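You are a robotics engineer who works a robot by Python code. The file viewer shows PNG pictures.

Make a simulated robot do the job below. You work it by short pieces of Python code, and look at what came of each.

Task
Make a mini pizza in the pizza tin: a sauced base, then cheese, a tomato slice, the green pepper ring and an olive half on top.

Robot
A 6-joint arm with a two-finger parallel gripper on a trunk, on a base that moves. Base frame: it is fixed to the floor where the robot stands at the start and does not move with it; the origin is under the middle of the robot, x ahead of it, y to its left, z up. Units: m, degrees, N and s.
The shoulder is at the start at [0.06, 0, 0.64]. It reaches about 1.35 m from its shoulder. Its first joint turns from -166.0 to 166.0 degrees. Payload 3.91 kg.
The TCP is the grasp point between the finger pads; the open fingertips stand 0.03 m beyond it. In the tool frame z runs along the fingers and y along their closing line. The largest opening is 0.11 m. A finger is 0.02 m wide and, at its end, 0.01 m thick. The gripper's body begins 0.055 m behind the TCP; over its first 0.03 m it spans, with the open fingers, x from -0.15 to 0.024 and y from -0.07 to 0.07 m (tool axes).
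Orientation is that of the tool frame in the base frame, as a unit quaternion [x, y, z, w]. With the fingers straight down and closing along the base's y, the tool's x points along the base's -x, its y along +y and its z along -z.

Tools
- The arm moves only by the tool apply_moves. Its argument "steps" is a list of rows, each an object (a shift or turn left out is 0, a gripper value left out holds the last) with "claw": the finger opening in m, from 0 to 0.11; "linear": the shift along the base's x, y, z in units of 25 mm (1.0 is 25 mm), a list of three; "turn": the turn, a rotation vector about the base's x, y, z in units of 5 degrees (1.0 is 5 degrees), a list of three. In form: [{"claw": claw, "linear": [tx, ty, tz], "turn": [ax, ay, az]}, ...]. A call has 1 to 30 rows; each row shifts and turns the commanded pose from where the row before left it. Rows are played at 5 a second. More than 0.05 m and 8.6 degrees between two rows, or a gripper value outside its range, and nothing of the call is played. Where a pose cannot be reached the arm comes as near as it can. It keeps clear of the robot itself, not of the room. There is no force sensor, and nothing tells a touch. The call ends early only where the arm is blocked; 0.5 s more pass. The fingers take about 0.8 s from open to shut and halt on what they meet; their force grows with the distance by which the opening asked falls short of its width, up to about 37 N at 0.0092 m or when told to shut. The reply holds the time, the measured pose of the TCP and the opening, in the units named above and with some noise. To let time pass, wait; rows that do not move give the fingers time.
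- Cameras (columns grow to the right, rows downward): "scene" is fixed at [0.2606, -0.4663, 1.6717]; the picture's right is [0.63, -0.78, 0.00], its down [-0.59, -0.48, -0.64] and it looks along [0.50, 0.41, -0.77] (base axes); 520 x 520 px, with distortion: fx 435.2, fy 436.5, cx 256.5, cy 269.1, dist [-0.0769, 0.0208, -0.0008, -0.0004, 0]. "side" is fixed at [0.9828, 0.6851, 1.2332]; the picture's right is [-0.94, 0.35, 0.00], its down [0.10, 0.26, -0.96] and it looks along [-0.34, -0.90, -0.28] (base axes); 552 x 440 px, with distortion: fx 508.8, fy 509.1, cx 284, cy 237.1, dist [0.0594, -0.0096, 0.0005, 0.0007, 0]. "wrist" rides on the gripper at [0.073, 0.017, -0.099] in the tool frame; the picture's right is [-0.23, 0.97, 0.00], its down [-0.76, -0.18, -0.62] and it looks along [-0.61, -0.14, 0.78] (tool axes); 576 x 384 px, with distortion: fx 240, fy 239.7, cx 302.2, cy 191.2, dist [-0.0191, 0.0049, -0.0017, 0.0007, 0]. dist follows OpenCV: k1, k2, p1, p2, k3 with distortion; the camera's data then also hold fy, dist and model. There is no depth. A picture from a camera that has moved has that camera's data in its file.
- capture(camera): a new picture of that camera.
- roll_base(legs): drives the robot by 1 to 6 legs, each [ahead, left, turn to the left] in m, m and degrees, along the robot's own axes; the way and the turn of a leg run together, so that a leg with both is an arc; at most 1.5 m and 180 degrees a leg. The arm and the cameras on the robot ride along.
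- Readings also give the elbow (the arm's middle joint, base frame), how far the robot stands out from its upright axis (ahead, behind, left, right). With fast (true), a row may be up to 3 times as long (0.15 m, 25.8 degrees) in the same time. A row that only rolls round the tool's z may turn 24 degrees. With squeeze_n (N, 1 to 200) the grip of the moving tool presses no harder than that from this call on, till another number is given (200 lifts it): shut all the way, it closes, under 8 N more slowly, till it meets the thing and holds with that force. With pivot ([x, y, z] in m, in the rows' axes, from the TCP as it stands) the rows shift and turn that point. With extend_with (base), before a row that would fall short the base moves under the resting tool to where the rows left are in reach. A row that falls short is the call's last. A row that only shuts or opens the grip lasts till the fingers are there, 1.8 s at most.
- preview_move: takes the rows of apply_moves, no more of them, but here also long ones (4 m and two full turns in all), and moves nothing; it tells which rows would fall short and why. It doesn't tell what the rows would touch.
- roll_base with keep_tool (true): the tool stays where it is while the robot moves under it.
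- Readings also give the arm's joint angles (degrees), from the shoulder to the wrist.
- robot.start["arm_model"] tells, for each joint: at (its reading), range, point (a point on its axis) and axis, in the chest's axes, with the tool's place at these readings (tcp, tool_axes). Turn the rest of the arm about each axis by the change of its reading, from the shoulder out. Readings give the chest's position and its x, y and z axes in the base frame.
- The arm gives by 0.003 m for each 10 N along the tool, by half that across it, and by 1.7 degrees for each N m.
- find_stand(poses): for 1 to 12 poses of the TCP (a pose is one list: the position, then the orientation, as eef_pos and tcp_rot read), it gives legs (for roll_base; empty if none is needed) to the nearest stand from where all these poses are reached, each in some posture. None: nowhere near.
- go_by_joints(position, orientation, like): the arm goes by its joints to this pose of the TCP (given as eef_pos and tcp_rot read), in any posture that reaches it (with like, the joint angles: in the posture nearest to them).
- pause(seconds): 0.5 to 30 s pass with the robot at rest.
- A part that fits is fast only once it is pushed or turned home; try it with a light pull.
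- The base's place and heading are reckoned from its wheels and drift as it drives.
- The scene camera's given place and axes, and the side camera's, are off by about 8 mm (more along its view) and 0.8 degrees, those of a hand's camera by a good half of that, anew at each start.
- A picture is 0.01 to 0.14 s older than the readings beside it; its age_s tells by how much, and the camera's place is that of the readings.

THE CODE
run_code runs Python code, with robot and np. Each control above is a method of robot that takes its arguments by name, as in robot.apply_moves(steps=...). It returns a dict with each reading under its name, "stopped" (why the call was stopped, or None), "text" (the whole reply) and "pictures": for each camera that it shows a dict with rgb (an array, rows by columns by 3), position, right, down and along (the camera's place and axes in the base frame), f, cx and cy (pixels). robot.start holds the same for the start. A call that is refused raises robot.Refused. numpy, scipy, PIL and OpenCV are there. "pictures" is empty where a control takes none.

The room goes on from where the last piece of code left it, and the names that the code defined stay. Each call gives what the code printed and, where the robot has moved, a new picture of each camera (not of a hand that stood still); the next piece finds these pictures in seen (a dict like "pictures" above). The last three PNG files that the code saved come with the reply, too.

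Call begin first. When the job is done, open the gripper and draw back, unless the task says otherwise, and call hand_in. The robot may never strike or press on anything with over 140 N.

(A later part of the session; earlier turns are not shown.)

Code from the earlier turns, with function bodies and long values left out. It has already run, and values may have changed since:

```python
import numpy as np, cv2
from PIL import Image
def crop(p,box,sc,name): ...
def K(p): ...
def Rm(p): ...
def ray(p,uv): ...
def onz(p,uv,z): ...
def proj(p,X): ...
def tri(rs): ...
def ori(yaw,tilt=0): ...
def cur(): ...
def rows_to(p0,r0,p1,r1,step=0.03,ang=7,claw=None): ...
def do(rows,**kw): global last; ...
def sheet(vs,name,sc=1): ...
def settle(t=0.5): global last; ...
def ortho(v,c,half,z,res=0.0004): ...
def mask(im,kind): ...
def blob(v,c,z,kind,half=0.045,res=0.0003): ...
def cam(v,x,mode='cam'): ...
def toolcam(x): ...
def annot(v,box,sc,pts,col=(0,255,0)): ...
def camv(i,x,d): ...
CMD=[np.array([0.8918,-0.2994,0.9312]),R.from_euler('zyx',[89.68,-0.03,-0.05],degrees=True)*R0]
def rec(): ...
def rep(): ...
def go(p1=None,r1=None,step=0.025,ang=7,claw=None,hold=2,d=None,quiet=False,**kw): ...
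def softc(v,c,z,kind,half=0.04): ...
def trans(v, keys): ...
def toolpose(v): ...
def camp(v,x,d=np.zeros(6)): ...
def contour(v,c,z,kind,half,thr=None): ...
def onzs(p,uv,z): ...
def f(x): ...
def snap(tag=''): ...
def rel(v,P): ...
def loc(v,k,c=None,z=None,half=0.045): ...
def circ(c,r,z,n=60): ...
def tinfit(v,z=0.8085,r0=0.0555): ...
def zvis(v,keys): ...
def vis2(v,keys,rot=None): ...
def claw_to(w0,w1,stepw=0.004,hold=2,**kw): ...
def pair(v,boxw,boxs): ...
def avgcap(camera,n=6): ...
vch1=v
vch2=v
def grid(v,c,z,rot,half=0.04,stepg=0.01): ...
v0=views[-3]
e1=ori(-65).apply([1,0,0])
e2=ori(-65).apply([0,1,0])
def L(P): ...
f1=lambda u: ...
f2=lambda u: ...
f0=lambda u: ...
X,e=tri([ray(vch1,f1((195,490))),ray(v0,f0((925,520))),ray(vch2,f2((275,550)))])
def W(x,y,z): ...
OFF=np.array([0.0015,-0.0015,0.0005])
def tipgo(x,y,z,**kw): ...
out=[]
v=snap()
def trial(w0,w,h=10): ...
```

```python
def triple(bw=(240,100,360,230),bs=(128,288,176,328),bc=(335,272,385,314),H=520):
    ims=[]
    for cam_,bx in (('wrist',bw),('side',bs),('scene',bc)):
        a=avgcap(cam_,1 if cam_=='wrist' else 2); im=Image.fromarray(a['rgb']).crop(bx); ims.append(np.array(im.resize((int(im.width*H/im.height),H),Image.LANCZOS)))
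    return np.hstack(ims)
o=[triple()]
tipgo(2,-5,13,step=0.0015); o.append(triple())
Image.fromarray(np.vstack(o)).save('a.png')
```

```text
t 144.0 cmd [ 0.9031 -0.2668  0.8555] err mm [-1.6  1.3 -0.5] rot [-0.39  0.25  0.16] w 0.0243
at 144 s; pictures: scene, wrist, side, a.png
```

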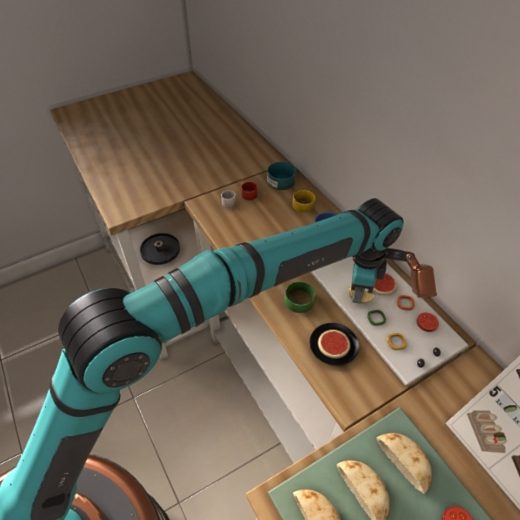

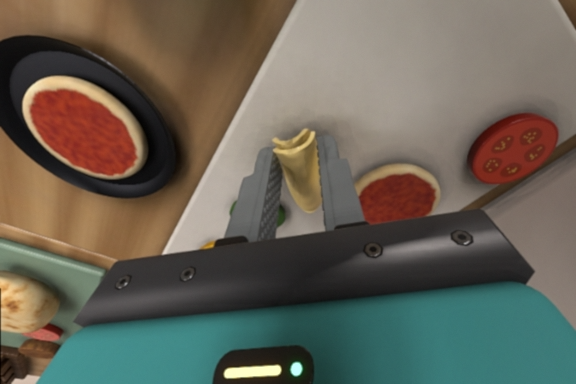

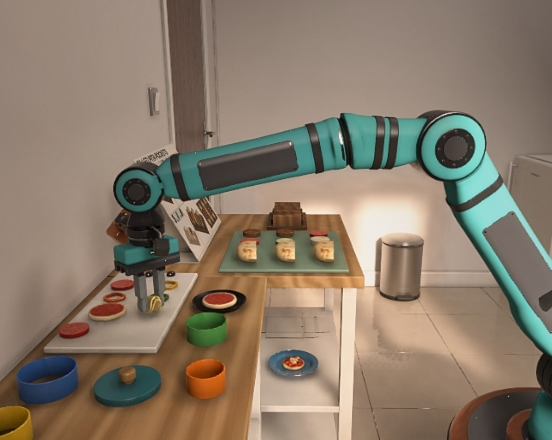

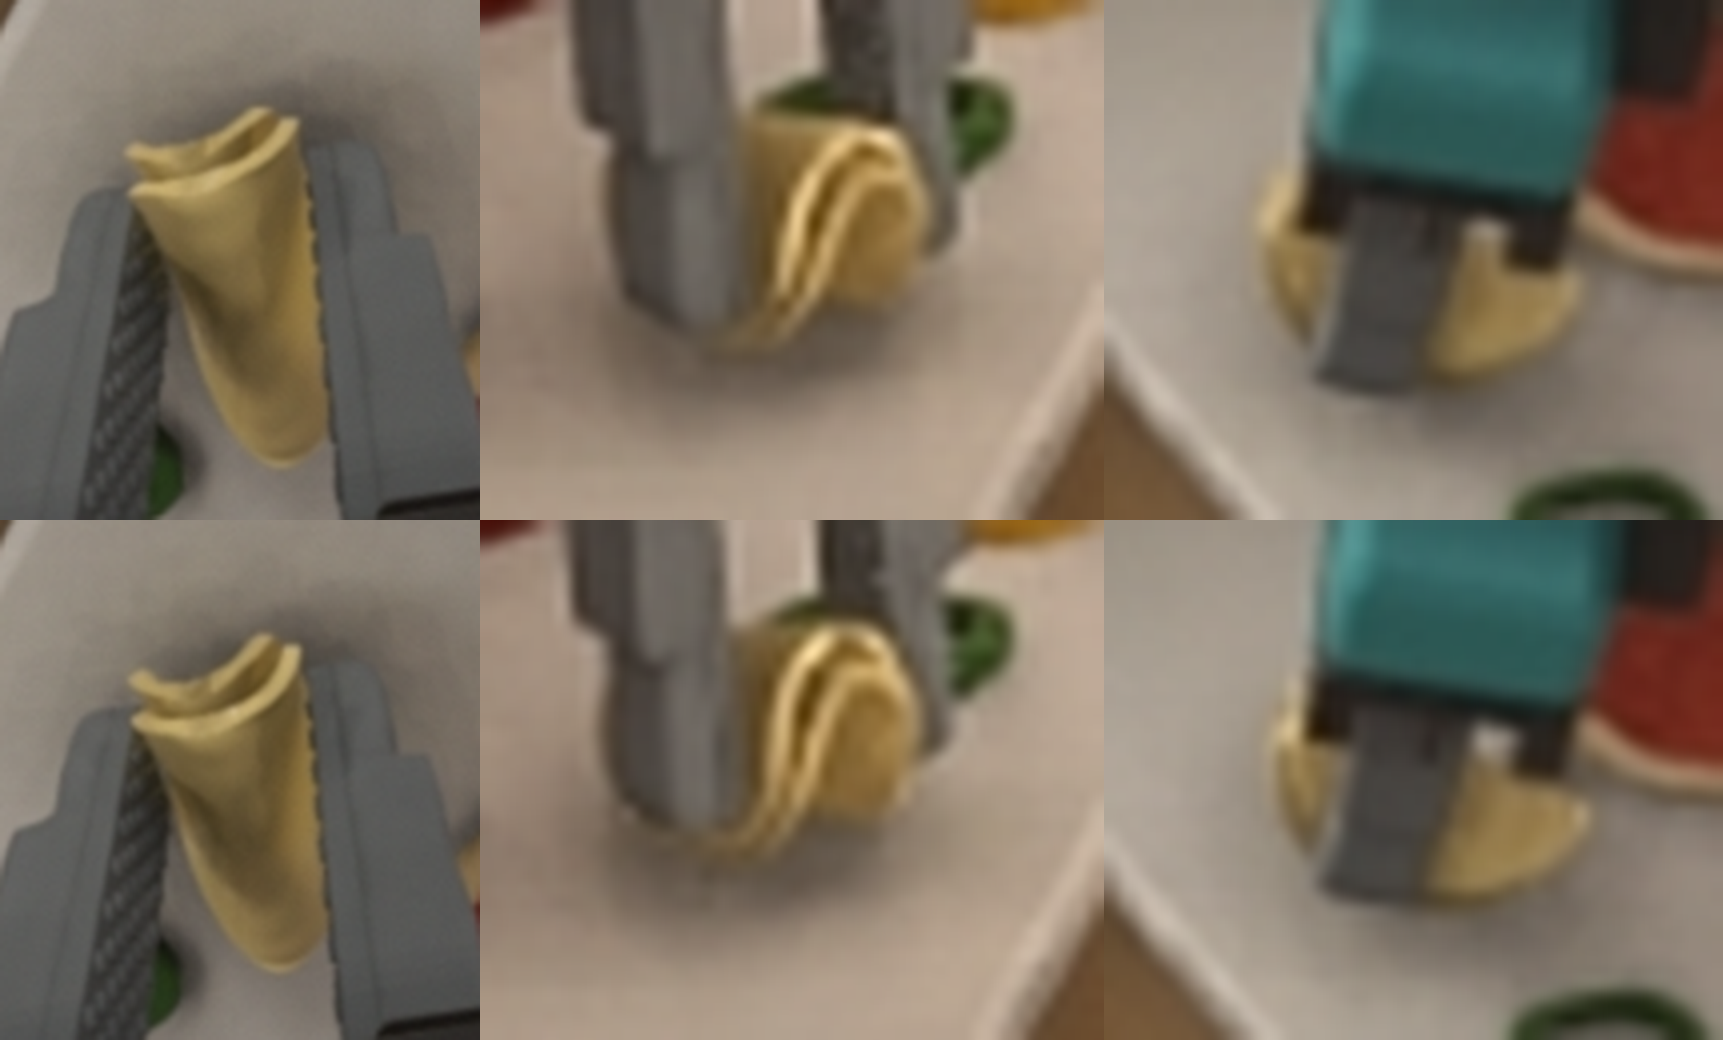

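```python
tipgo(2,-5,2,step=0.002); o=[triple()]
claw_to(0.024,0.046,0.004); o.append(triple())
Image.fromarray(np.vstack(o)).save('a.png')
```

```text
t 145.7 cmd [ 0.9031 -0.2668  0.8445] err mm [-0.8  0.6  0.1] rot [-0.39  0.25  0.16] w 0.0243
t 147.5 cmd [ 0.9031 -0.2668  0.8445] err mm [-0.8  0.7 -0.4] rot [0.12 0.19 0.07] w 0.0462
at 148 s; pictures: scene, wrist, side, a.png
```

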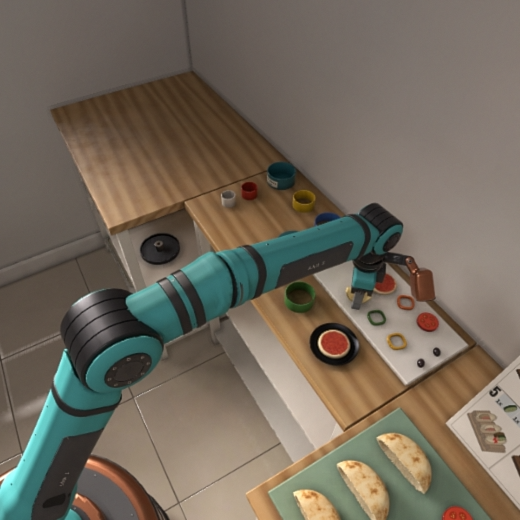

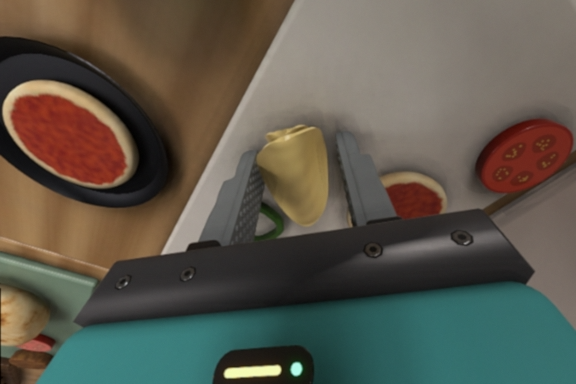

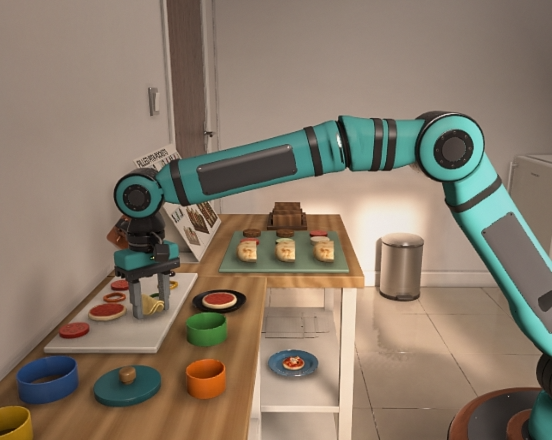

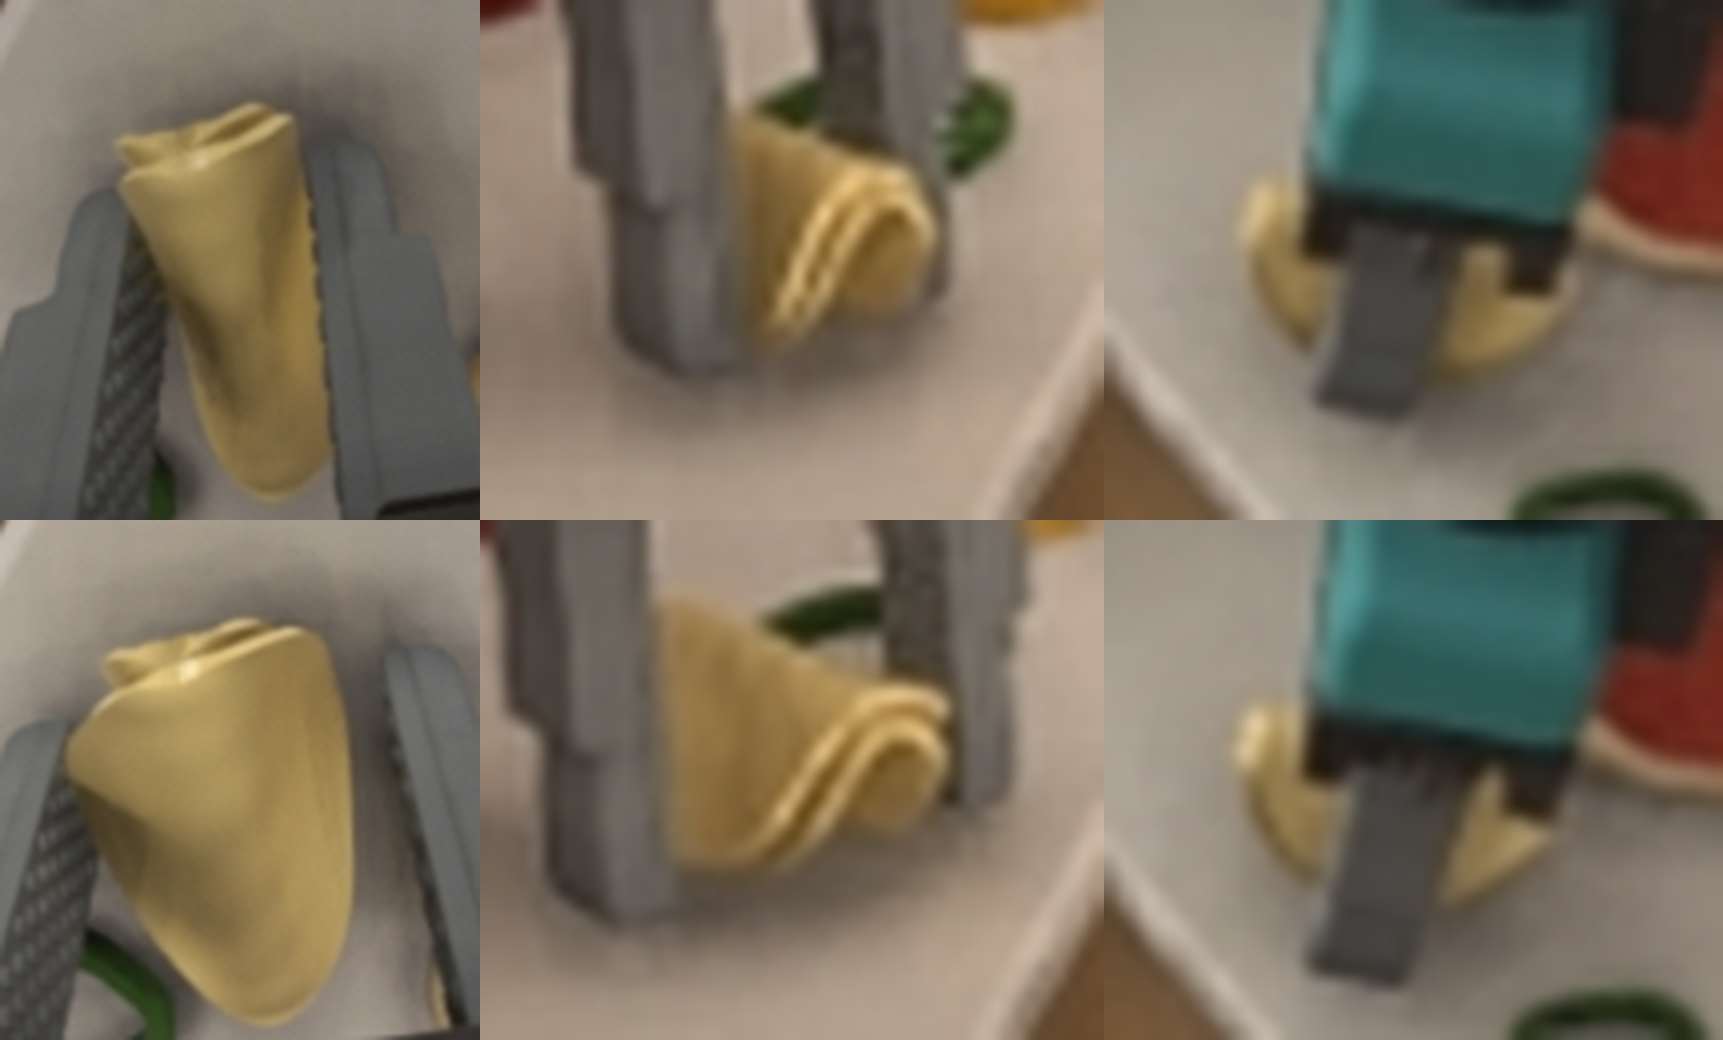

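```python
claw_to(0.046,0.062,0.004); va=snap(); o=[triple()]
Image.fromarray(np.vstack(o)).save('a.png')
crop(va,(240,100,360,240),8,'b.png')
tipgo(2,-5,50,step=0.01); tipgo(-45,-5,50,step=0.015); settle(); vb=snap(); crop(vb,(230,0,370,140),8,'c.png')
```

```text
t 148.9 cmd [ 0.9031 -0.2668  0.8445] err mm [-0.5  1.3  0.6] rot [0.03 0.25 0.07] w 0.0618
t 150.4 cmd [ 0.9031 -0.2668  0.8925] err mm [-2.4  1.7 -0.7] rot [0.03 0.25 0.07] w 0.0618
t 151.7 cmd [ 0.923  -0.3094  0.8925] err mm [-2.4  1.9 -0.2] rot [0.03 0.25 0.07] w 0.0618
at 152 s; pictures: scene, wrist, side, a.png, b.png, c.png
```

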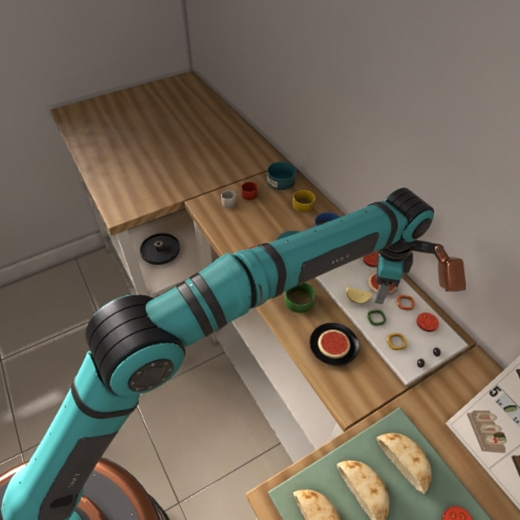

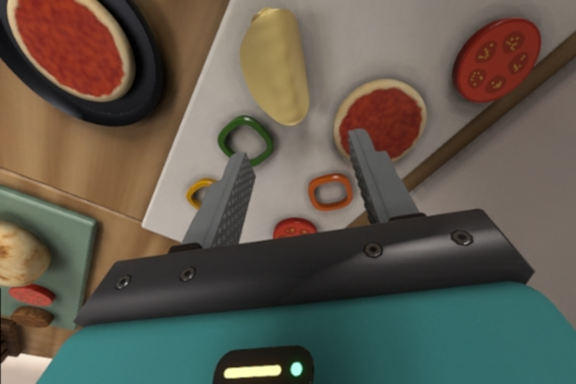

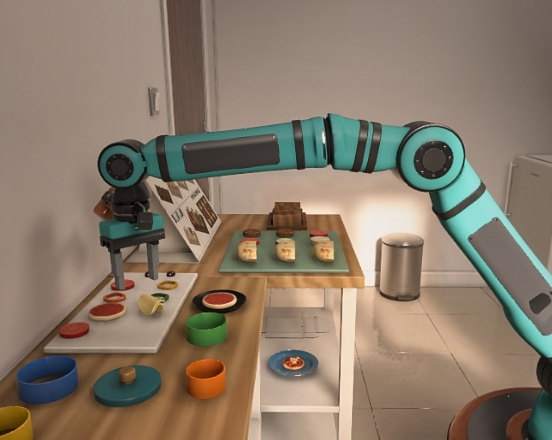

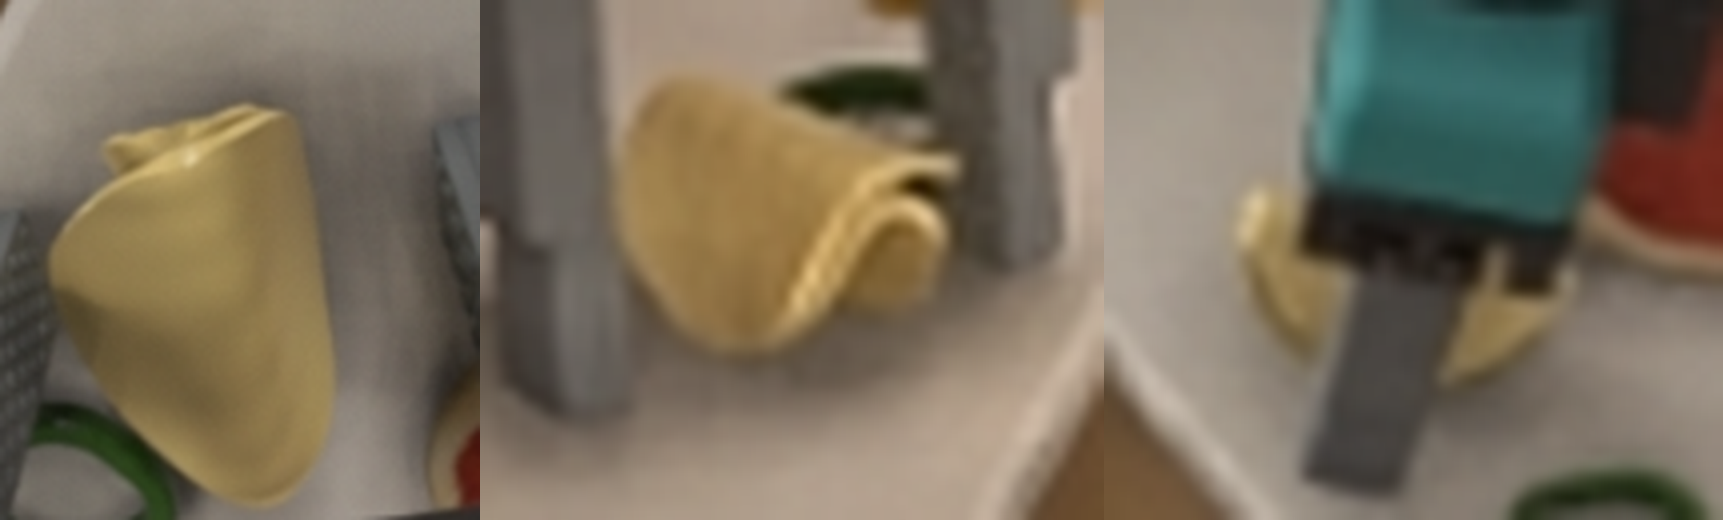

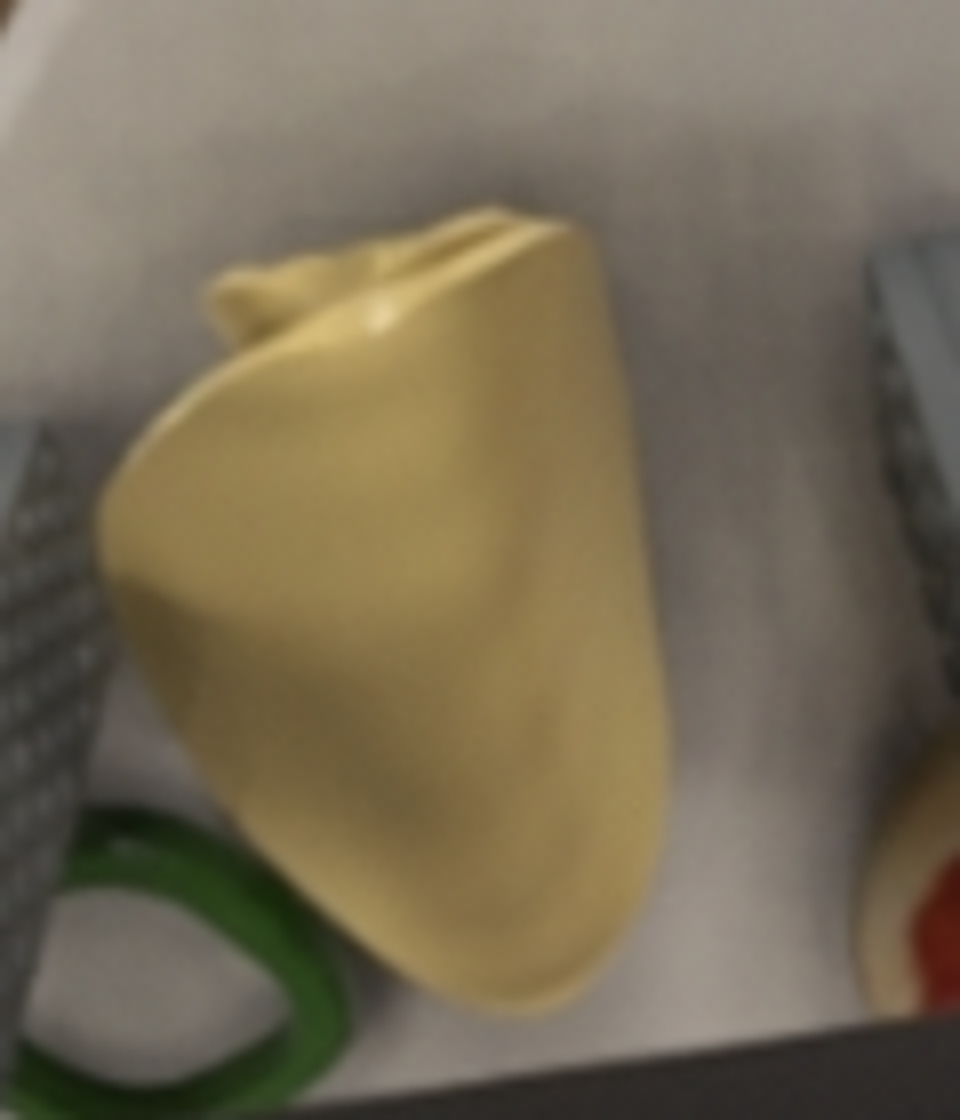

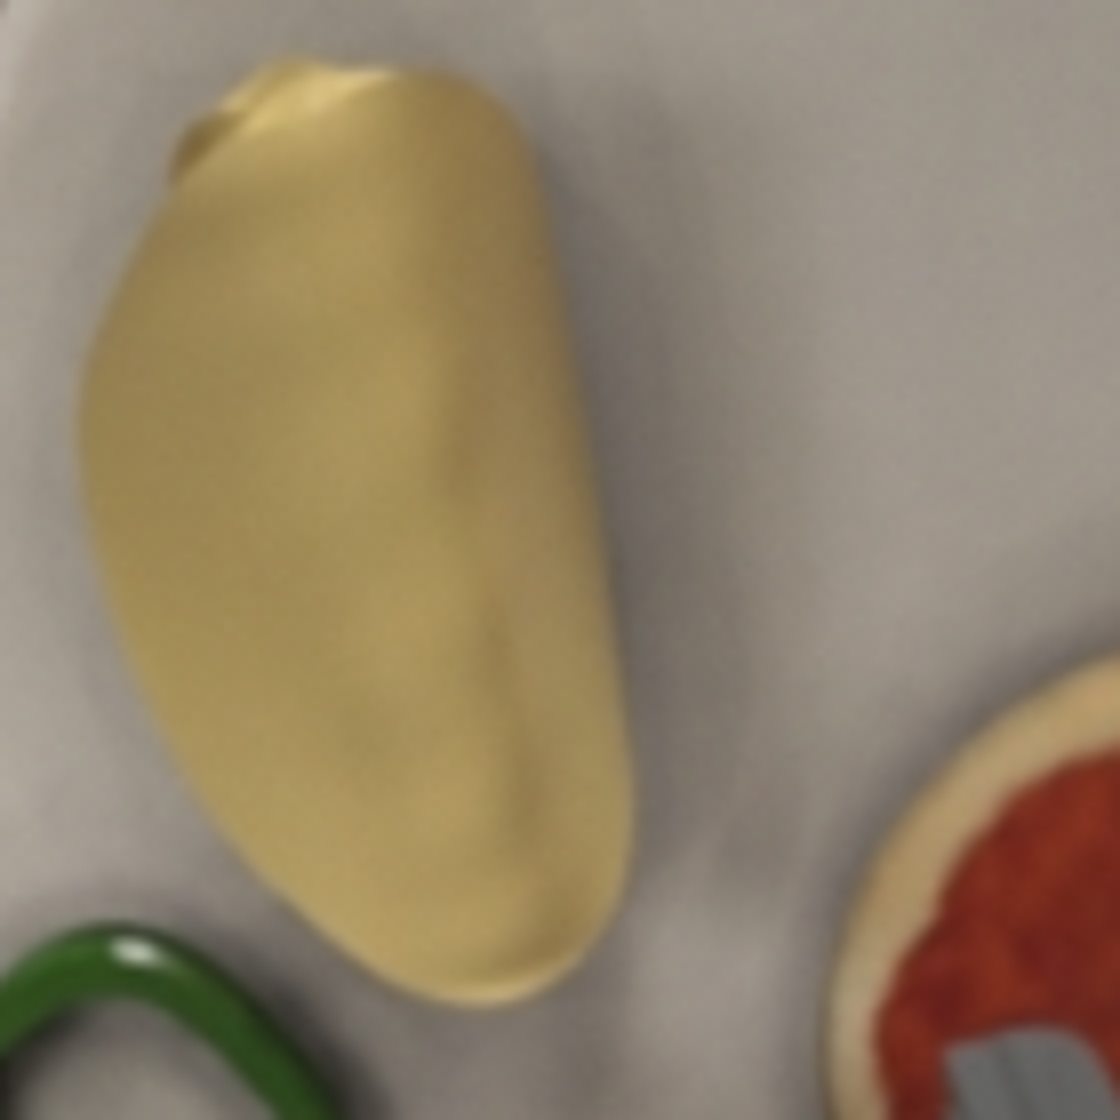

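```python
tipgo(0,-5,50,step=0.015)
fa=lambda u:np.array(u)/8+[240,100]-.5
fb=lambda u:np.array(u)/8+[230,0]-.5
for nm,a,b in [('near end',(385,305),(340,75)),('far end',(520,1010),(490,1003)),('left tip',(100,520),(80,430))]:
    X,e=tri([ray(va,fa(a)),ray(vb,fb(b))]);print(nm,L(X),np.round(e,4))
for nm,u in [('inner R',(495,210)),('inner L',(210,295)),('outer R',(575,225))]:
    print(nm,L(onz(va,fa(u),0.812)),L(onz(va,fa(u),0.822)))
```

```text
t 153.4 cmd [ 0.904  -0.2686  0.8925] err mm [-1.2  1.3 -0.9] rot [0.03 0.25 0.07] w 0.0618
near end [29.4 -2.3 34.9] [0.0009 0.0009]
far end [-31.5  -7.8  31.8] [0.0005 0.0005]
left tip [ 13.9 -26.9  25.2] [0.0004 0.0004]
inner R [18.9  0.6  0. ] [23.1  1.6 10. ]
inner L [ 16.9 -21.9   0. ] [ 21.2 -19.2  10. ]
outer R [16.5  6.1  0. ] [20.9  6.7 10. ]
at 153 s; pictures: scene, wrist, side
```

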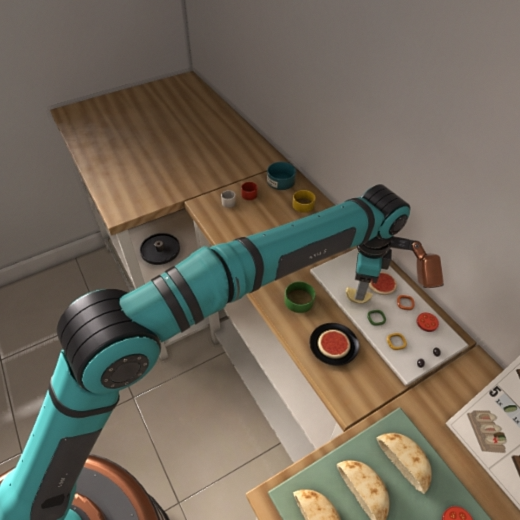

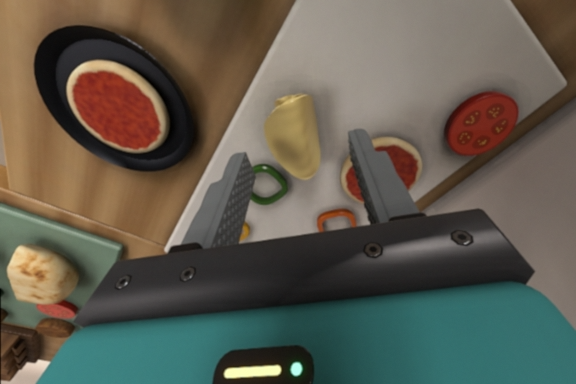

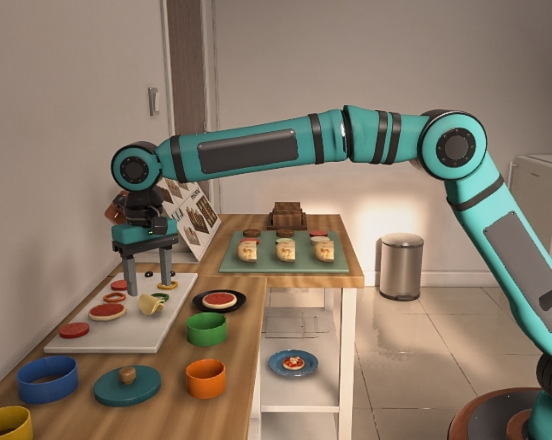

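```python
tipgo(-1.5,-8,50,step=0.01,quiet=True); tipgo(-1.5,-8,3,step=0.008)
claw_to(0.062,0.025,0.003); o=[triple()]
tipgo(-1.5,-8,9,step=0.0015); o.append(triple())
Image.fromarray(np.vstack(o)).save('a.png')
```

```text
t 155.7 cmd [ 0.9019 -0.2712  0.8455] err mm [-0.8  2.4  0.1] rot [0.03 0.25 0.07] w 0.0618
t 164.3 cmd [ 0.9019 -0.2712  0.8455] err mm [-1.1  2.2  0.6] rot [0.03 0.25 0.07] w 0.0251
t 165.8 cmd [ 0.9019 -0.2712  0.8515] err mm [-0.1  2.9  0.1] rot [0.09 0.35 0.16] w 0.0251
at 166 s; pictures: scene, wrist, side, a.png
```

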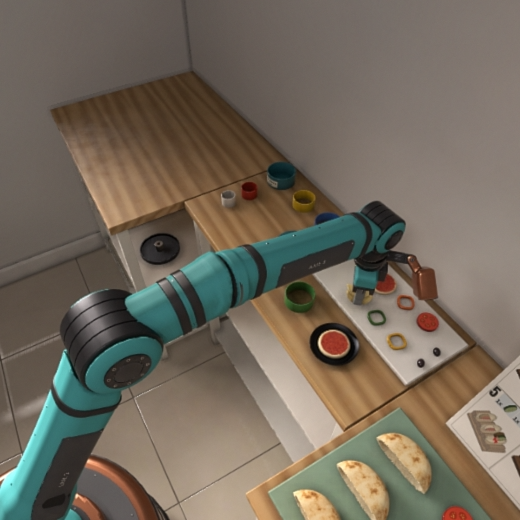

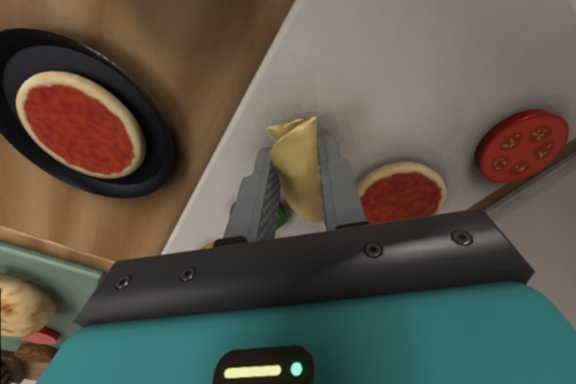

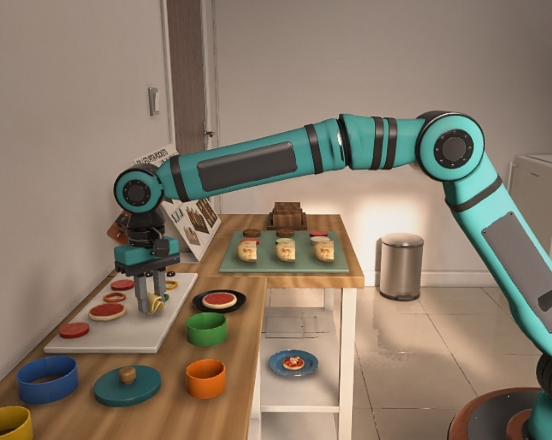

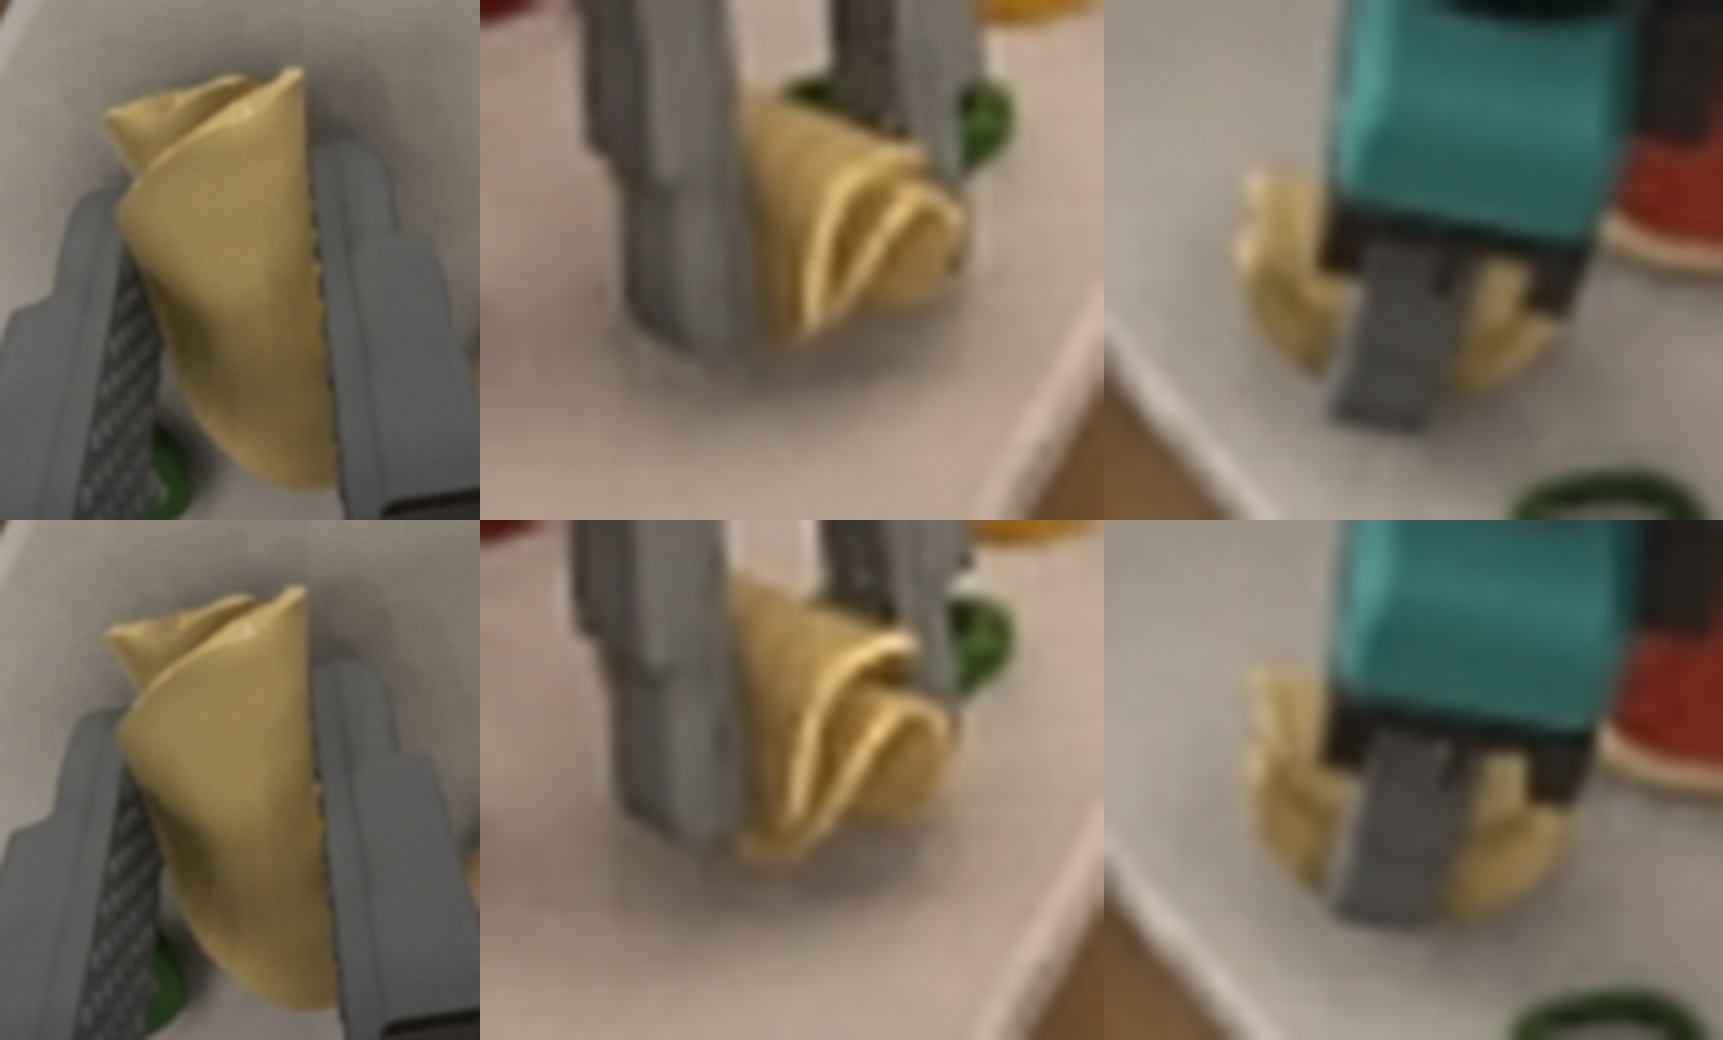

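```python
tipgo(-1.5,-8,20,step=0.002); o=[triple()]
tipgo(-1.5,-8,33,step=0.002); o.append(triple(bs=(128,280,176,324)))
Image.fromarray(np.vstack([x[:,:1650] for x in o])).save('a.png')
```

```text
t 167.6 cmd [ 0.9019 -0.2712  0.8625] err mm [-1.2  2.2 -0.3] rot [0.12 0.19 0.16] w 0.0251
t 170.9 cmd [ 0.9019 -0.2712  0.8755] err mm [-2.6  1.2  0.8] rot [0.12 0.19 0.16] w 0.0251
at 171 s; pictures: scene, wrist, side, a.png
```

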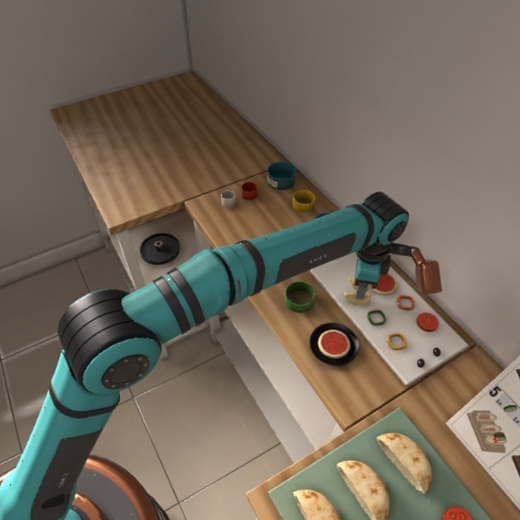

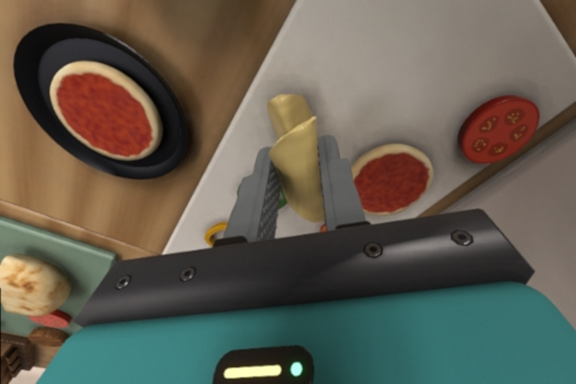

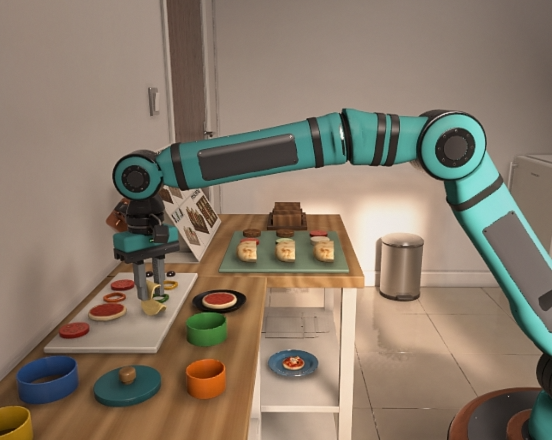

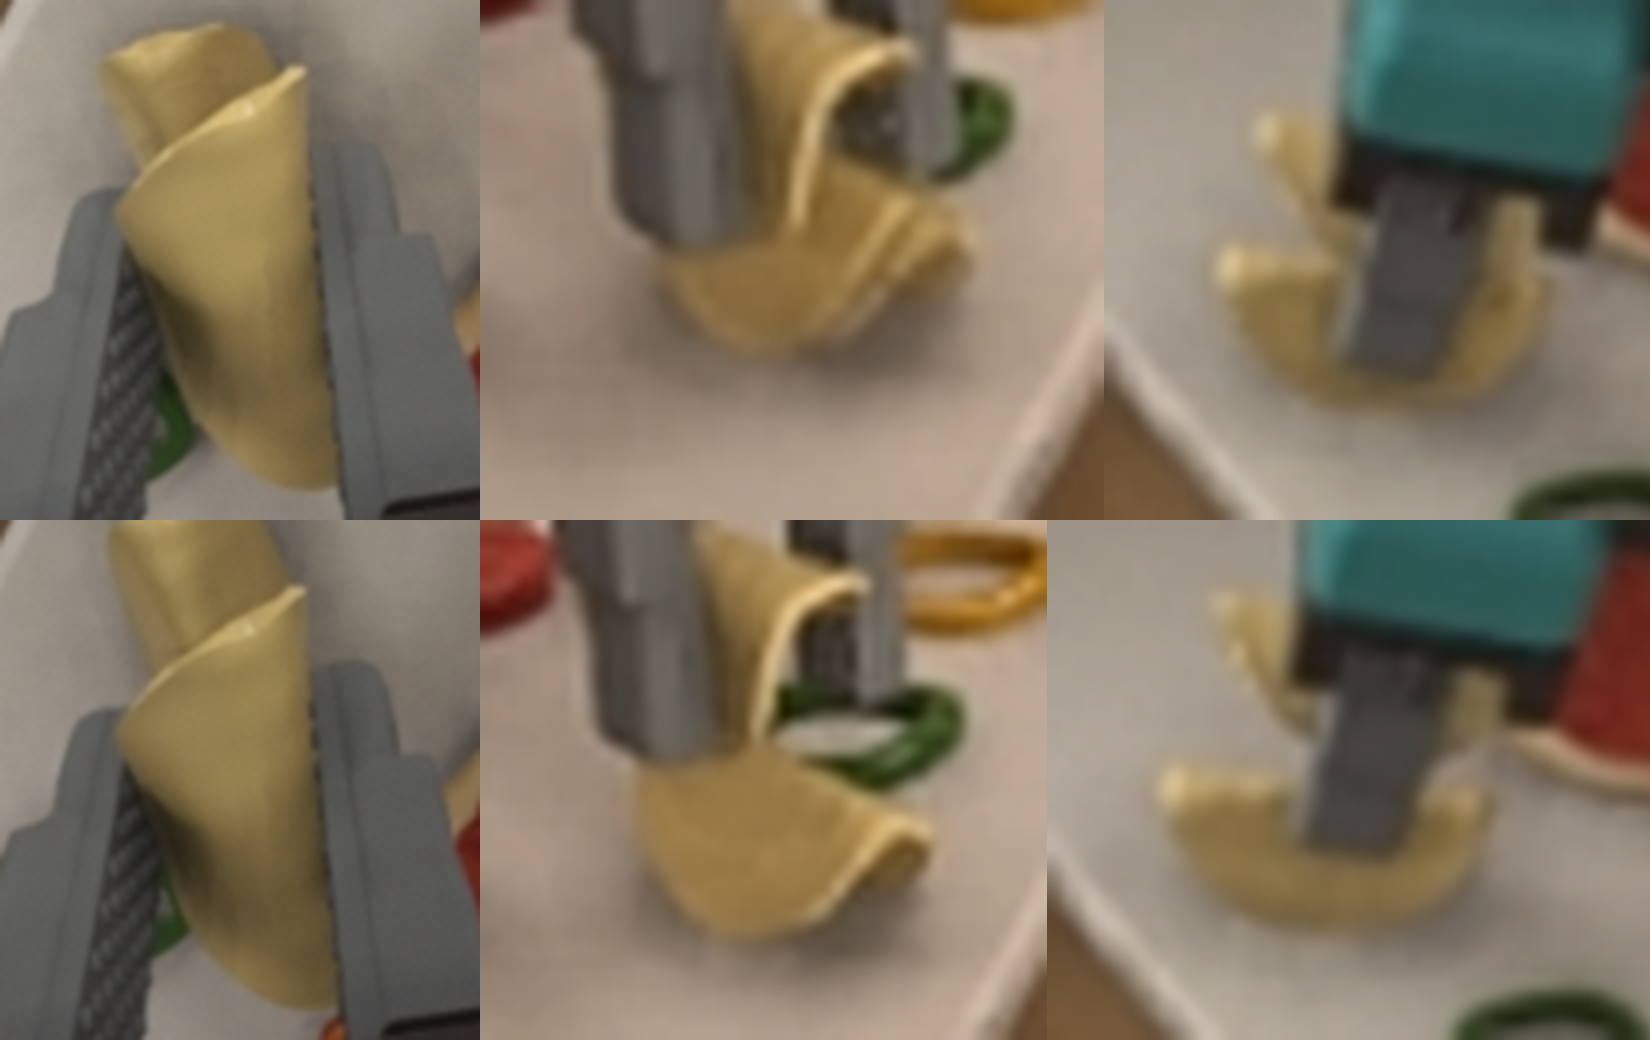

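```python
do([{'claw':0.021}]+[{}]*3); rep()
tipgo(-1.5,-8,45,step=0.002); o=[triple(bs=(128,274,176,318))]
PZ=np.array([0.7642,-0.2889,0.811])
def Z(x,y,z): return PZ+e1*x/1000+e2*y/1000+[0,0,z/1000]
def pzgo(x,y,z,**kw): return go(Z(x,y,z+30)+OFF,**kw)
def ease(p1,N,hold=2):
    p0=CMD[0].copy(); u=np.linspace(0,1,N+1); sm=3*u**2-2*u**3
    rows=[{'linear':list(map(float,(np.array(p1)-p0)*(sm[i+1]-sm[i])/0.025))} for i in range(N)]+[{}]*hold
    r=do(rows); CMD[0]=np.array(p1,float); rep()
ease(Z(0,20.5,76)+OFF,26)
ease(Z(0,20.5,42)+OFF,12); settle()
v=snap(); o.append(triple(bs=(192,272,240,316),bc=(312,322,362,364)))
Image.fromarray(np.vstack([x[:,:1650] for x in o])).save('a.png')
annot(v,(160,60,400,240),5,[(proj(v,circ(PZ,0.031,0.811)),(0,0,255))]).save('b.png')
```

```text
t 172.1 cmd [ 0.9019 -0.2712  0.8755] err mm [-1.3  1.1  0.1] rot [0.18 0.29 0.16] w 0.0213
t 174.0 cmd [ 0.9019 -0.2712  0.8875] err mm [-0.7  2.6  0.4] rot [0.18 0.29 0.16] w 0.0213
t 179.7 cmd [ 0.7843 -0.2817  0.8875] err mm [-1.6  1.5 -0.6] rot [0.18 0.29 0.16] w 0.0213
t 182.6 cmd [ 0.7843 -0.2817  0.8535] err mm [-0.3  1.5  1.5] rot [0.18 0.29 0.16] w 0.0213
at 183 s; pictures: scene, wrist, side, a.png, b.png
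```

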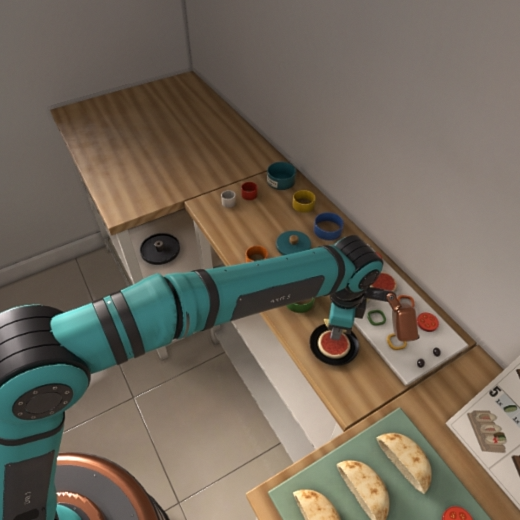

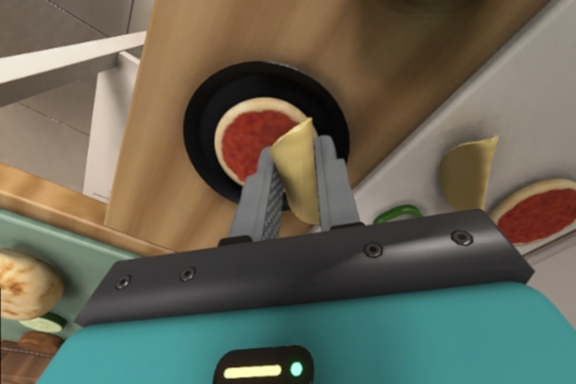

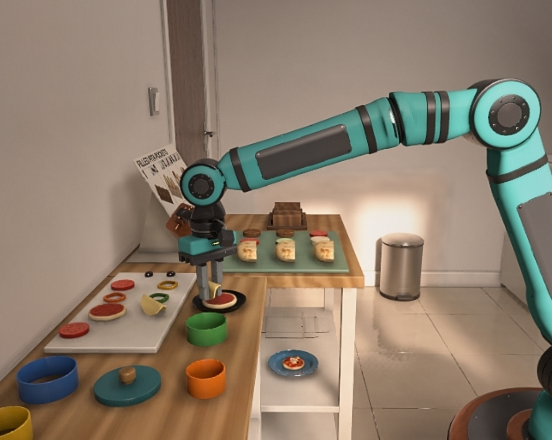

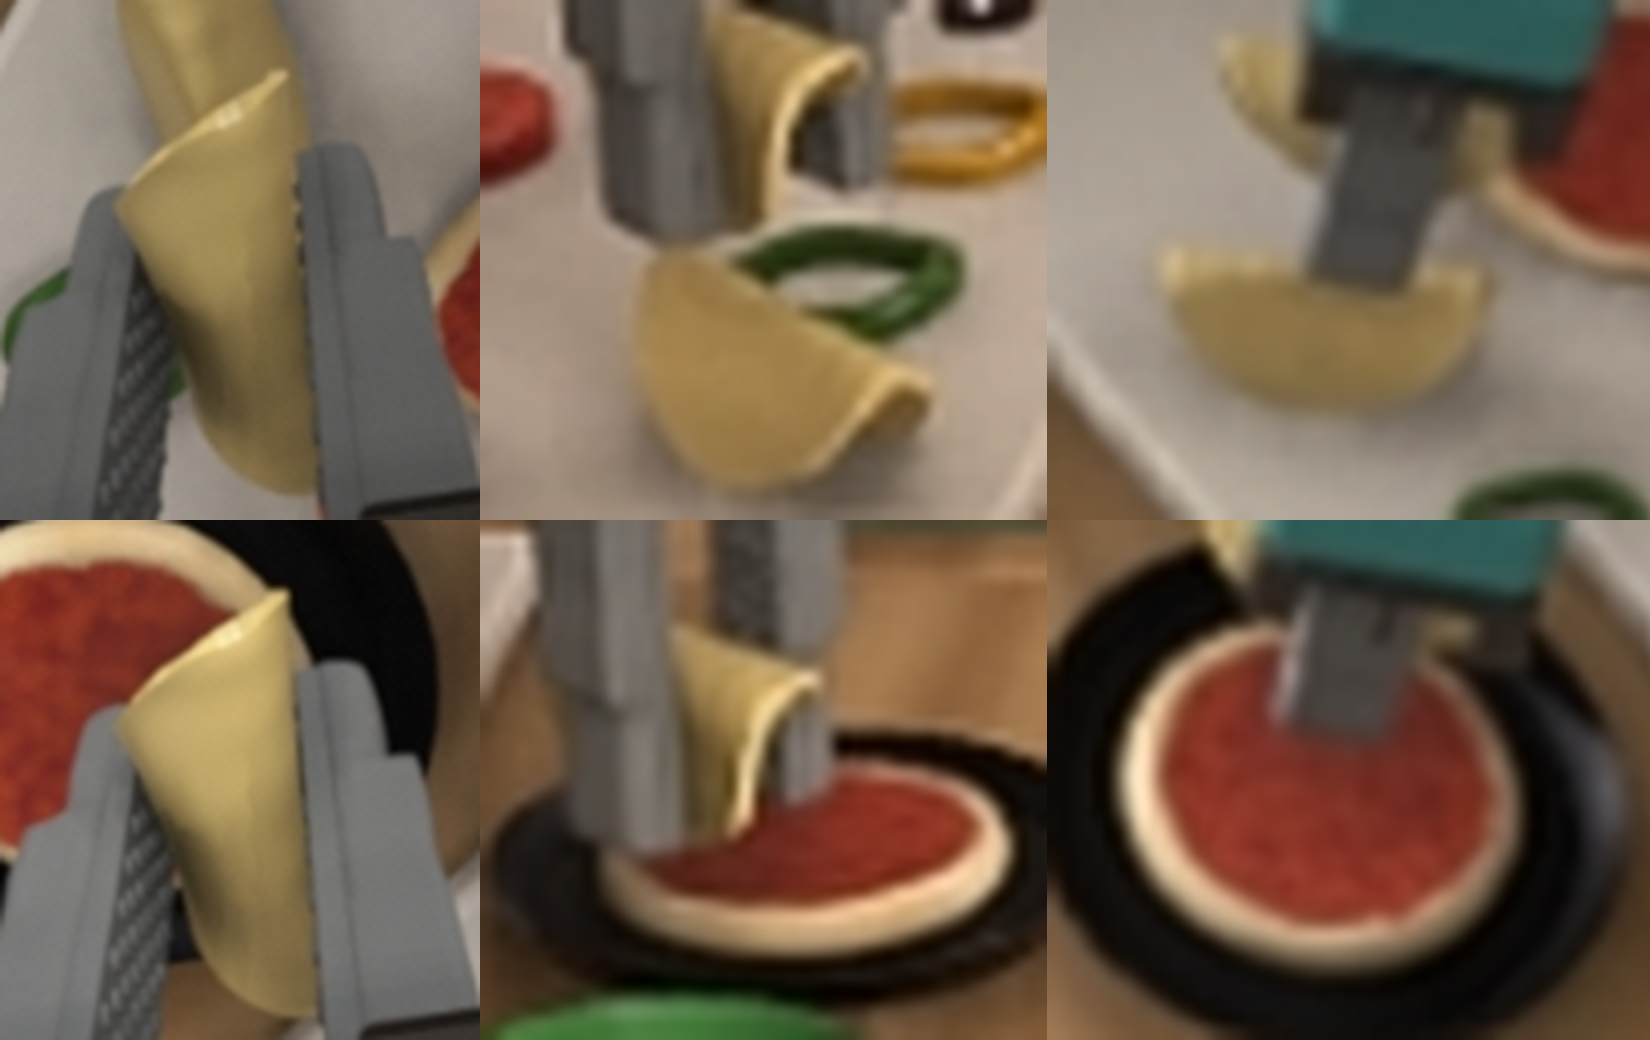

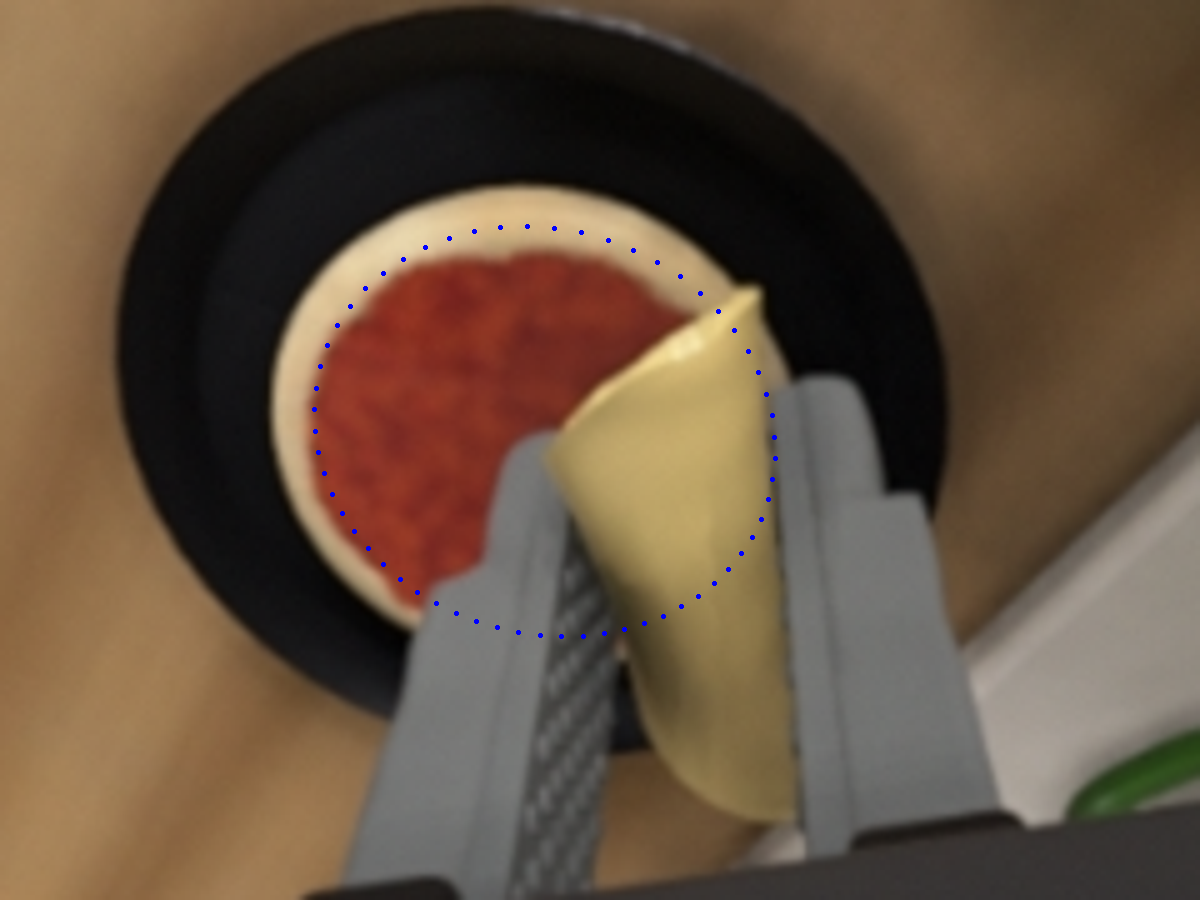

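```python
YR=19.5+10.5   # inner face of the fixed finger
pzgo(-0.5,19.5,1.5,step=0.002)
def unroll(w0,w1,dw=0.003,sign=-1):
    N=int(round((w1-w0)/dw)); rows=[]
    for i in range(N+1):
        r={'claw':float(w0+(w1-w0)*i/N)}
        if i<N: r['linear']=list(map(float,sign*e2*(w1-w0)/2/N/0.025))
        rows.append(r)
    do(rows+[{}]*2); CMD[0]=CMD[0]+sign*e2*(w1-w0)/2; rep()
T=lambda: triple(bw=(225,85,375,230),bs=(194,274,246,316),bc=(308,322,362,368))
o=[T()]
unroll(0.021,0.036,0.0032); o.append(T())
unroll(0.036,0.048,0.0032); o.append(T())
Image.fromarray(np.vstack(o)).save('a.png')
```

```text
t 184.8 cmd [ 0.7836 -0.2826  0.843 ] err mm [-1.9  1.8  0.6] rot [0.18 0.29 0.16] w 0.0212
t 186.5 cmd [ 0.7768 -0.2858  0.843 ] err mm [-1.4  1.7  0.7] rot [0.03 0.25 0.16] w 0.0364
t 188.0 cmd [ 0.7713 -0.2883  0.843 ] err mm [-0.8  2.9  0.8] rot [0.18 0.29 0.16] w 0.0475
at 188 s; pictures: scene, wrist, side, a.png
```

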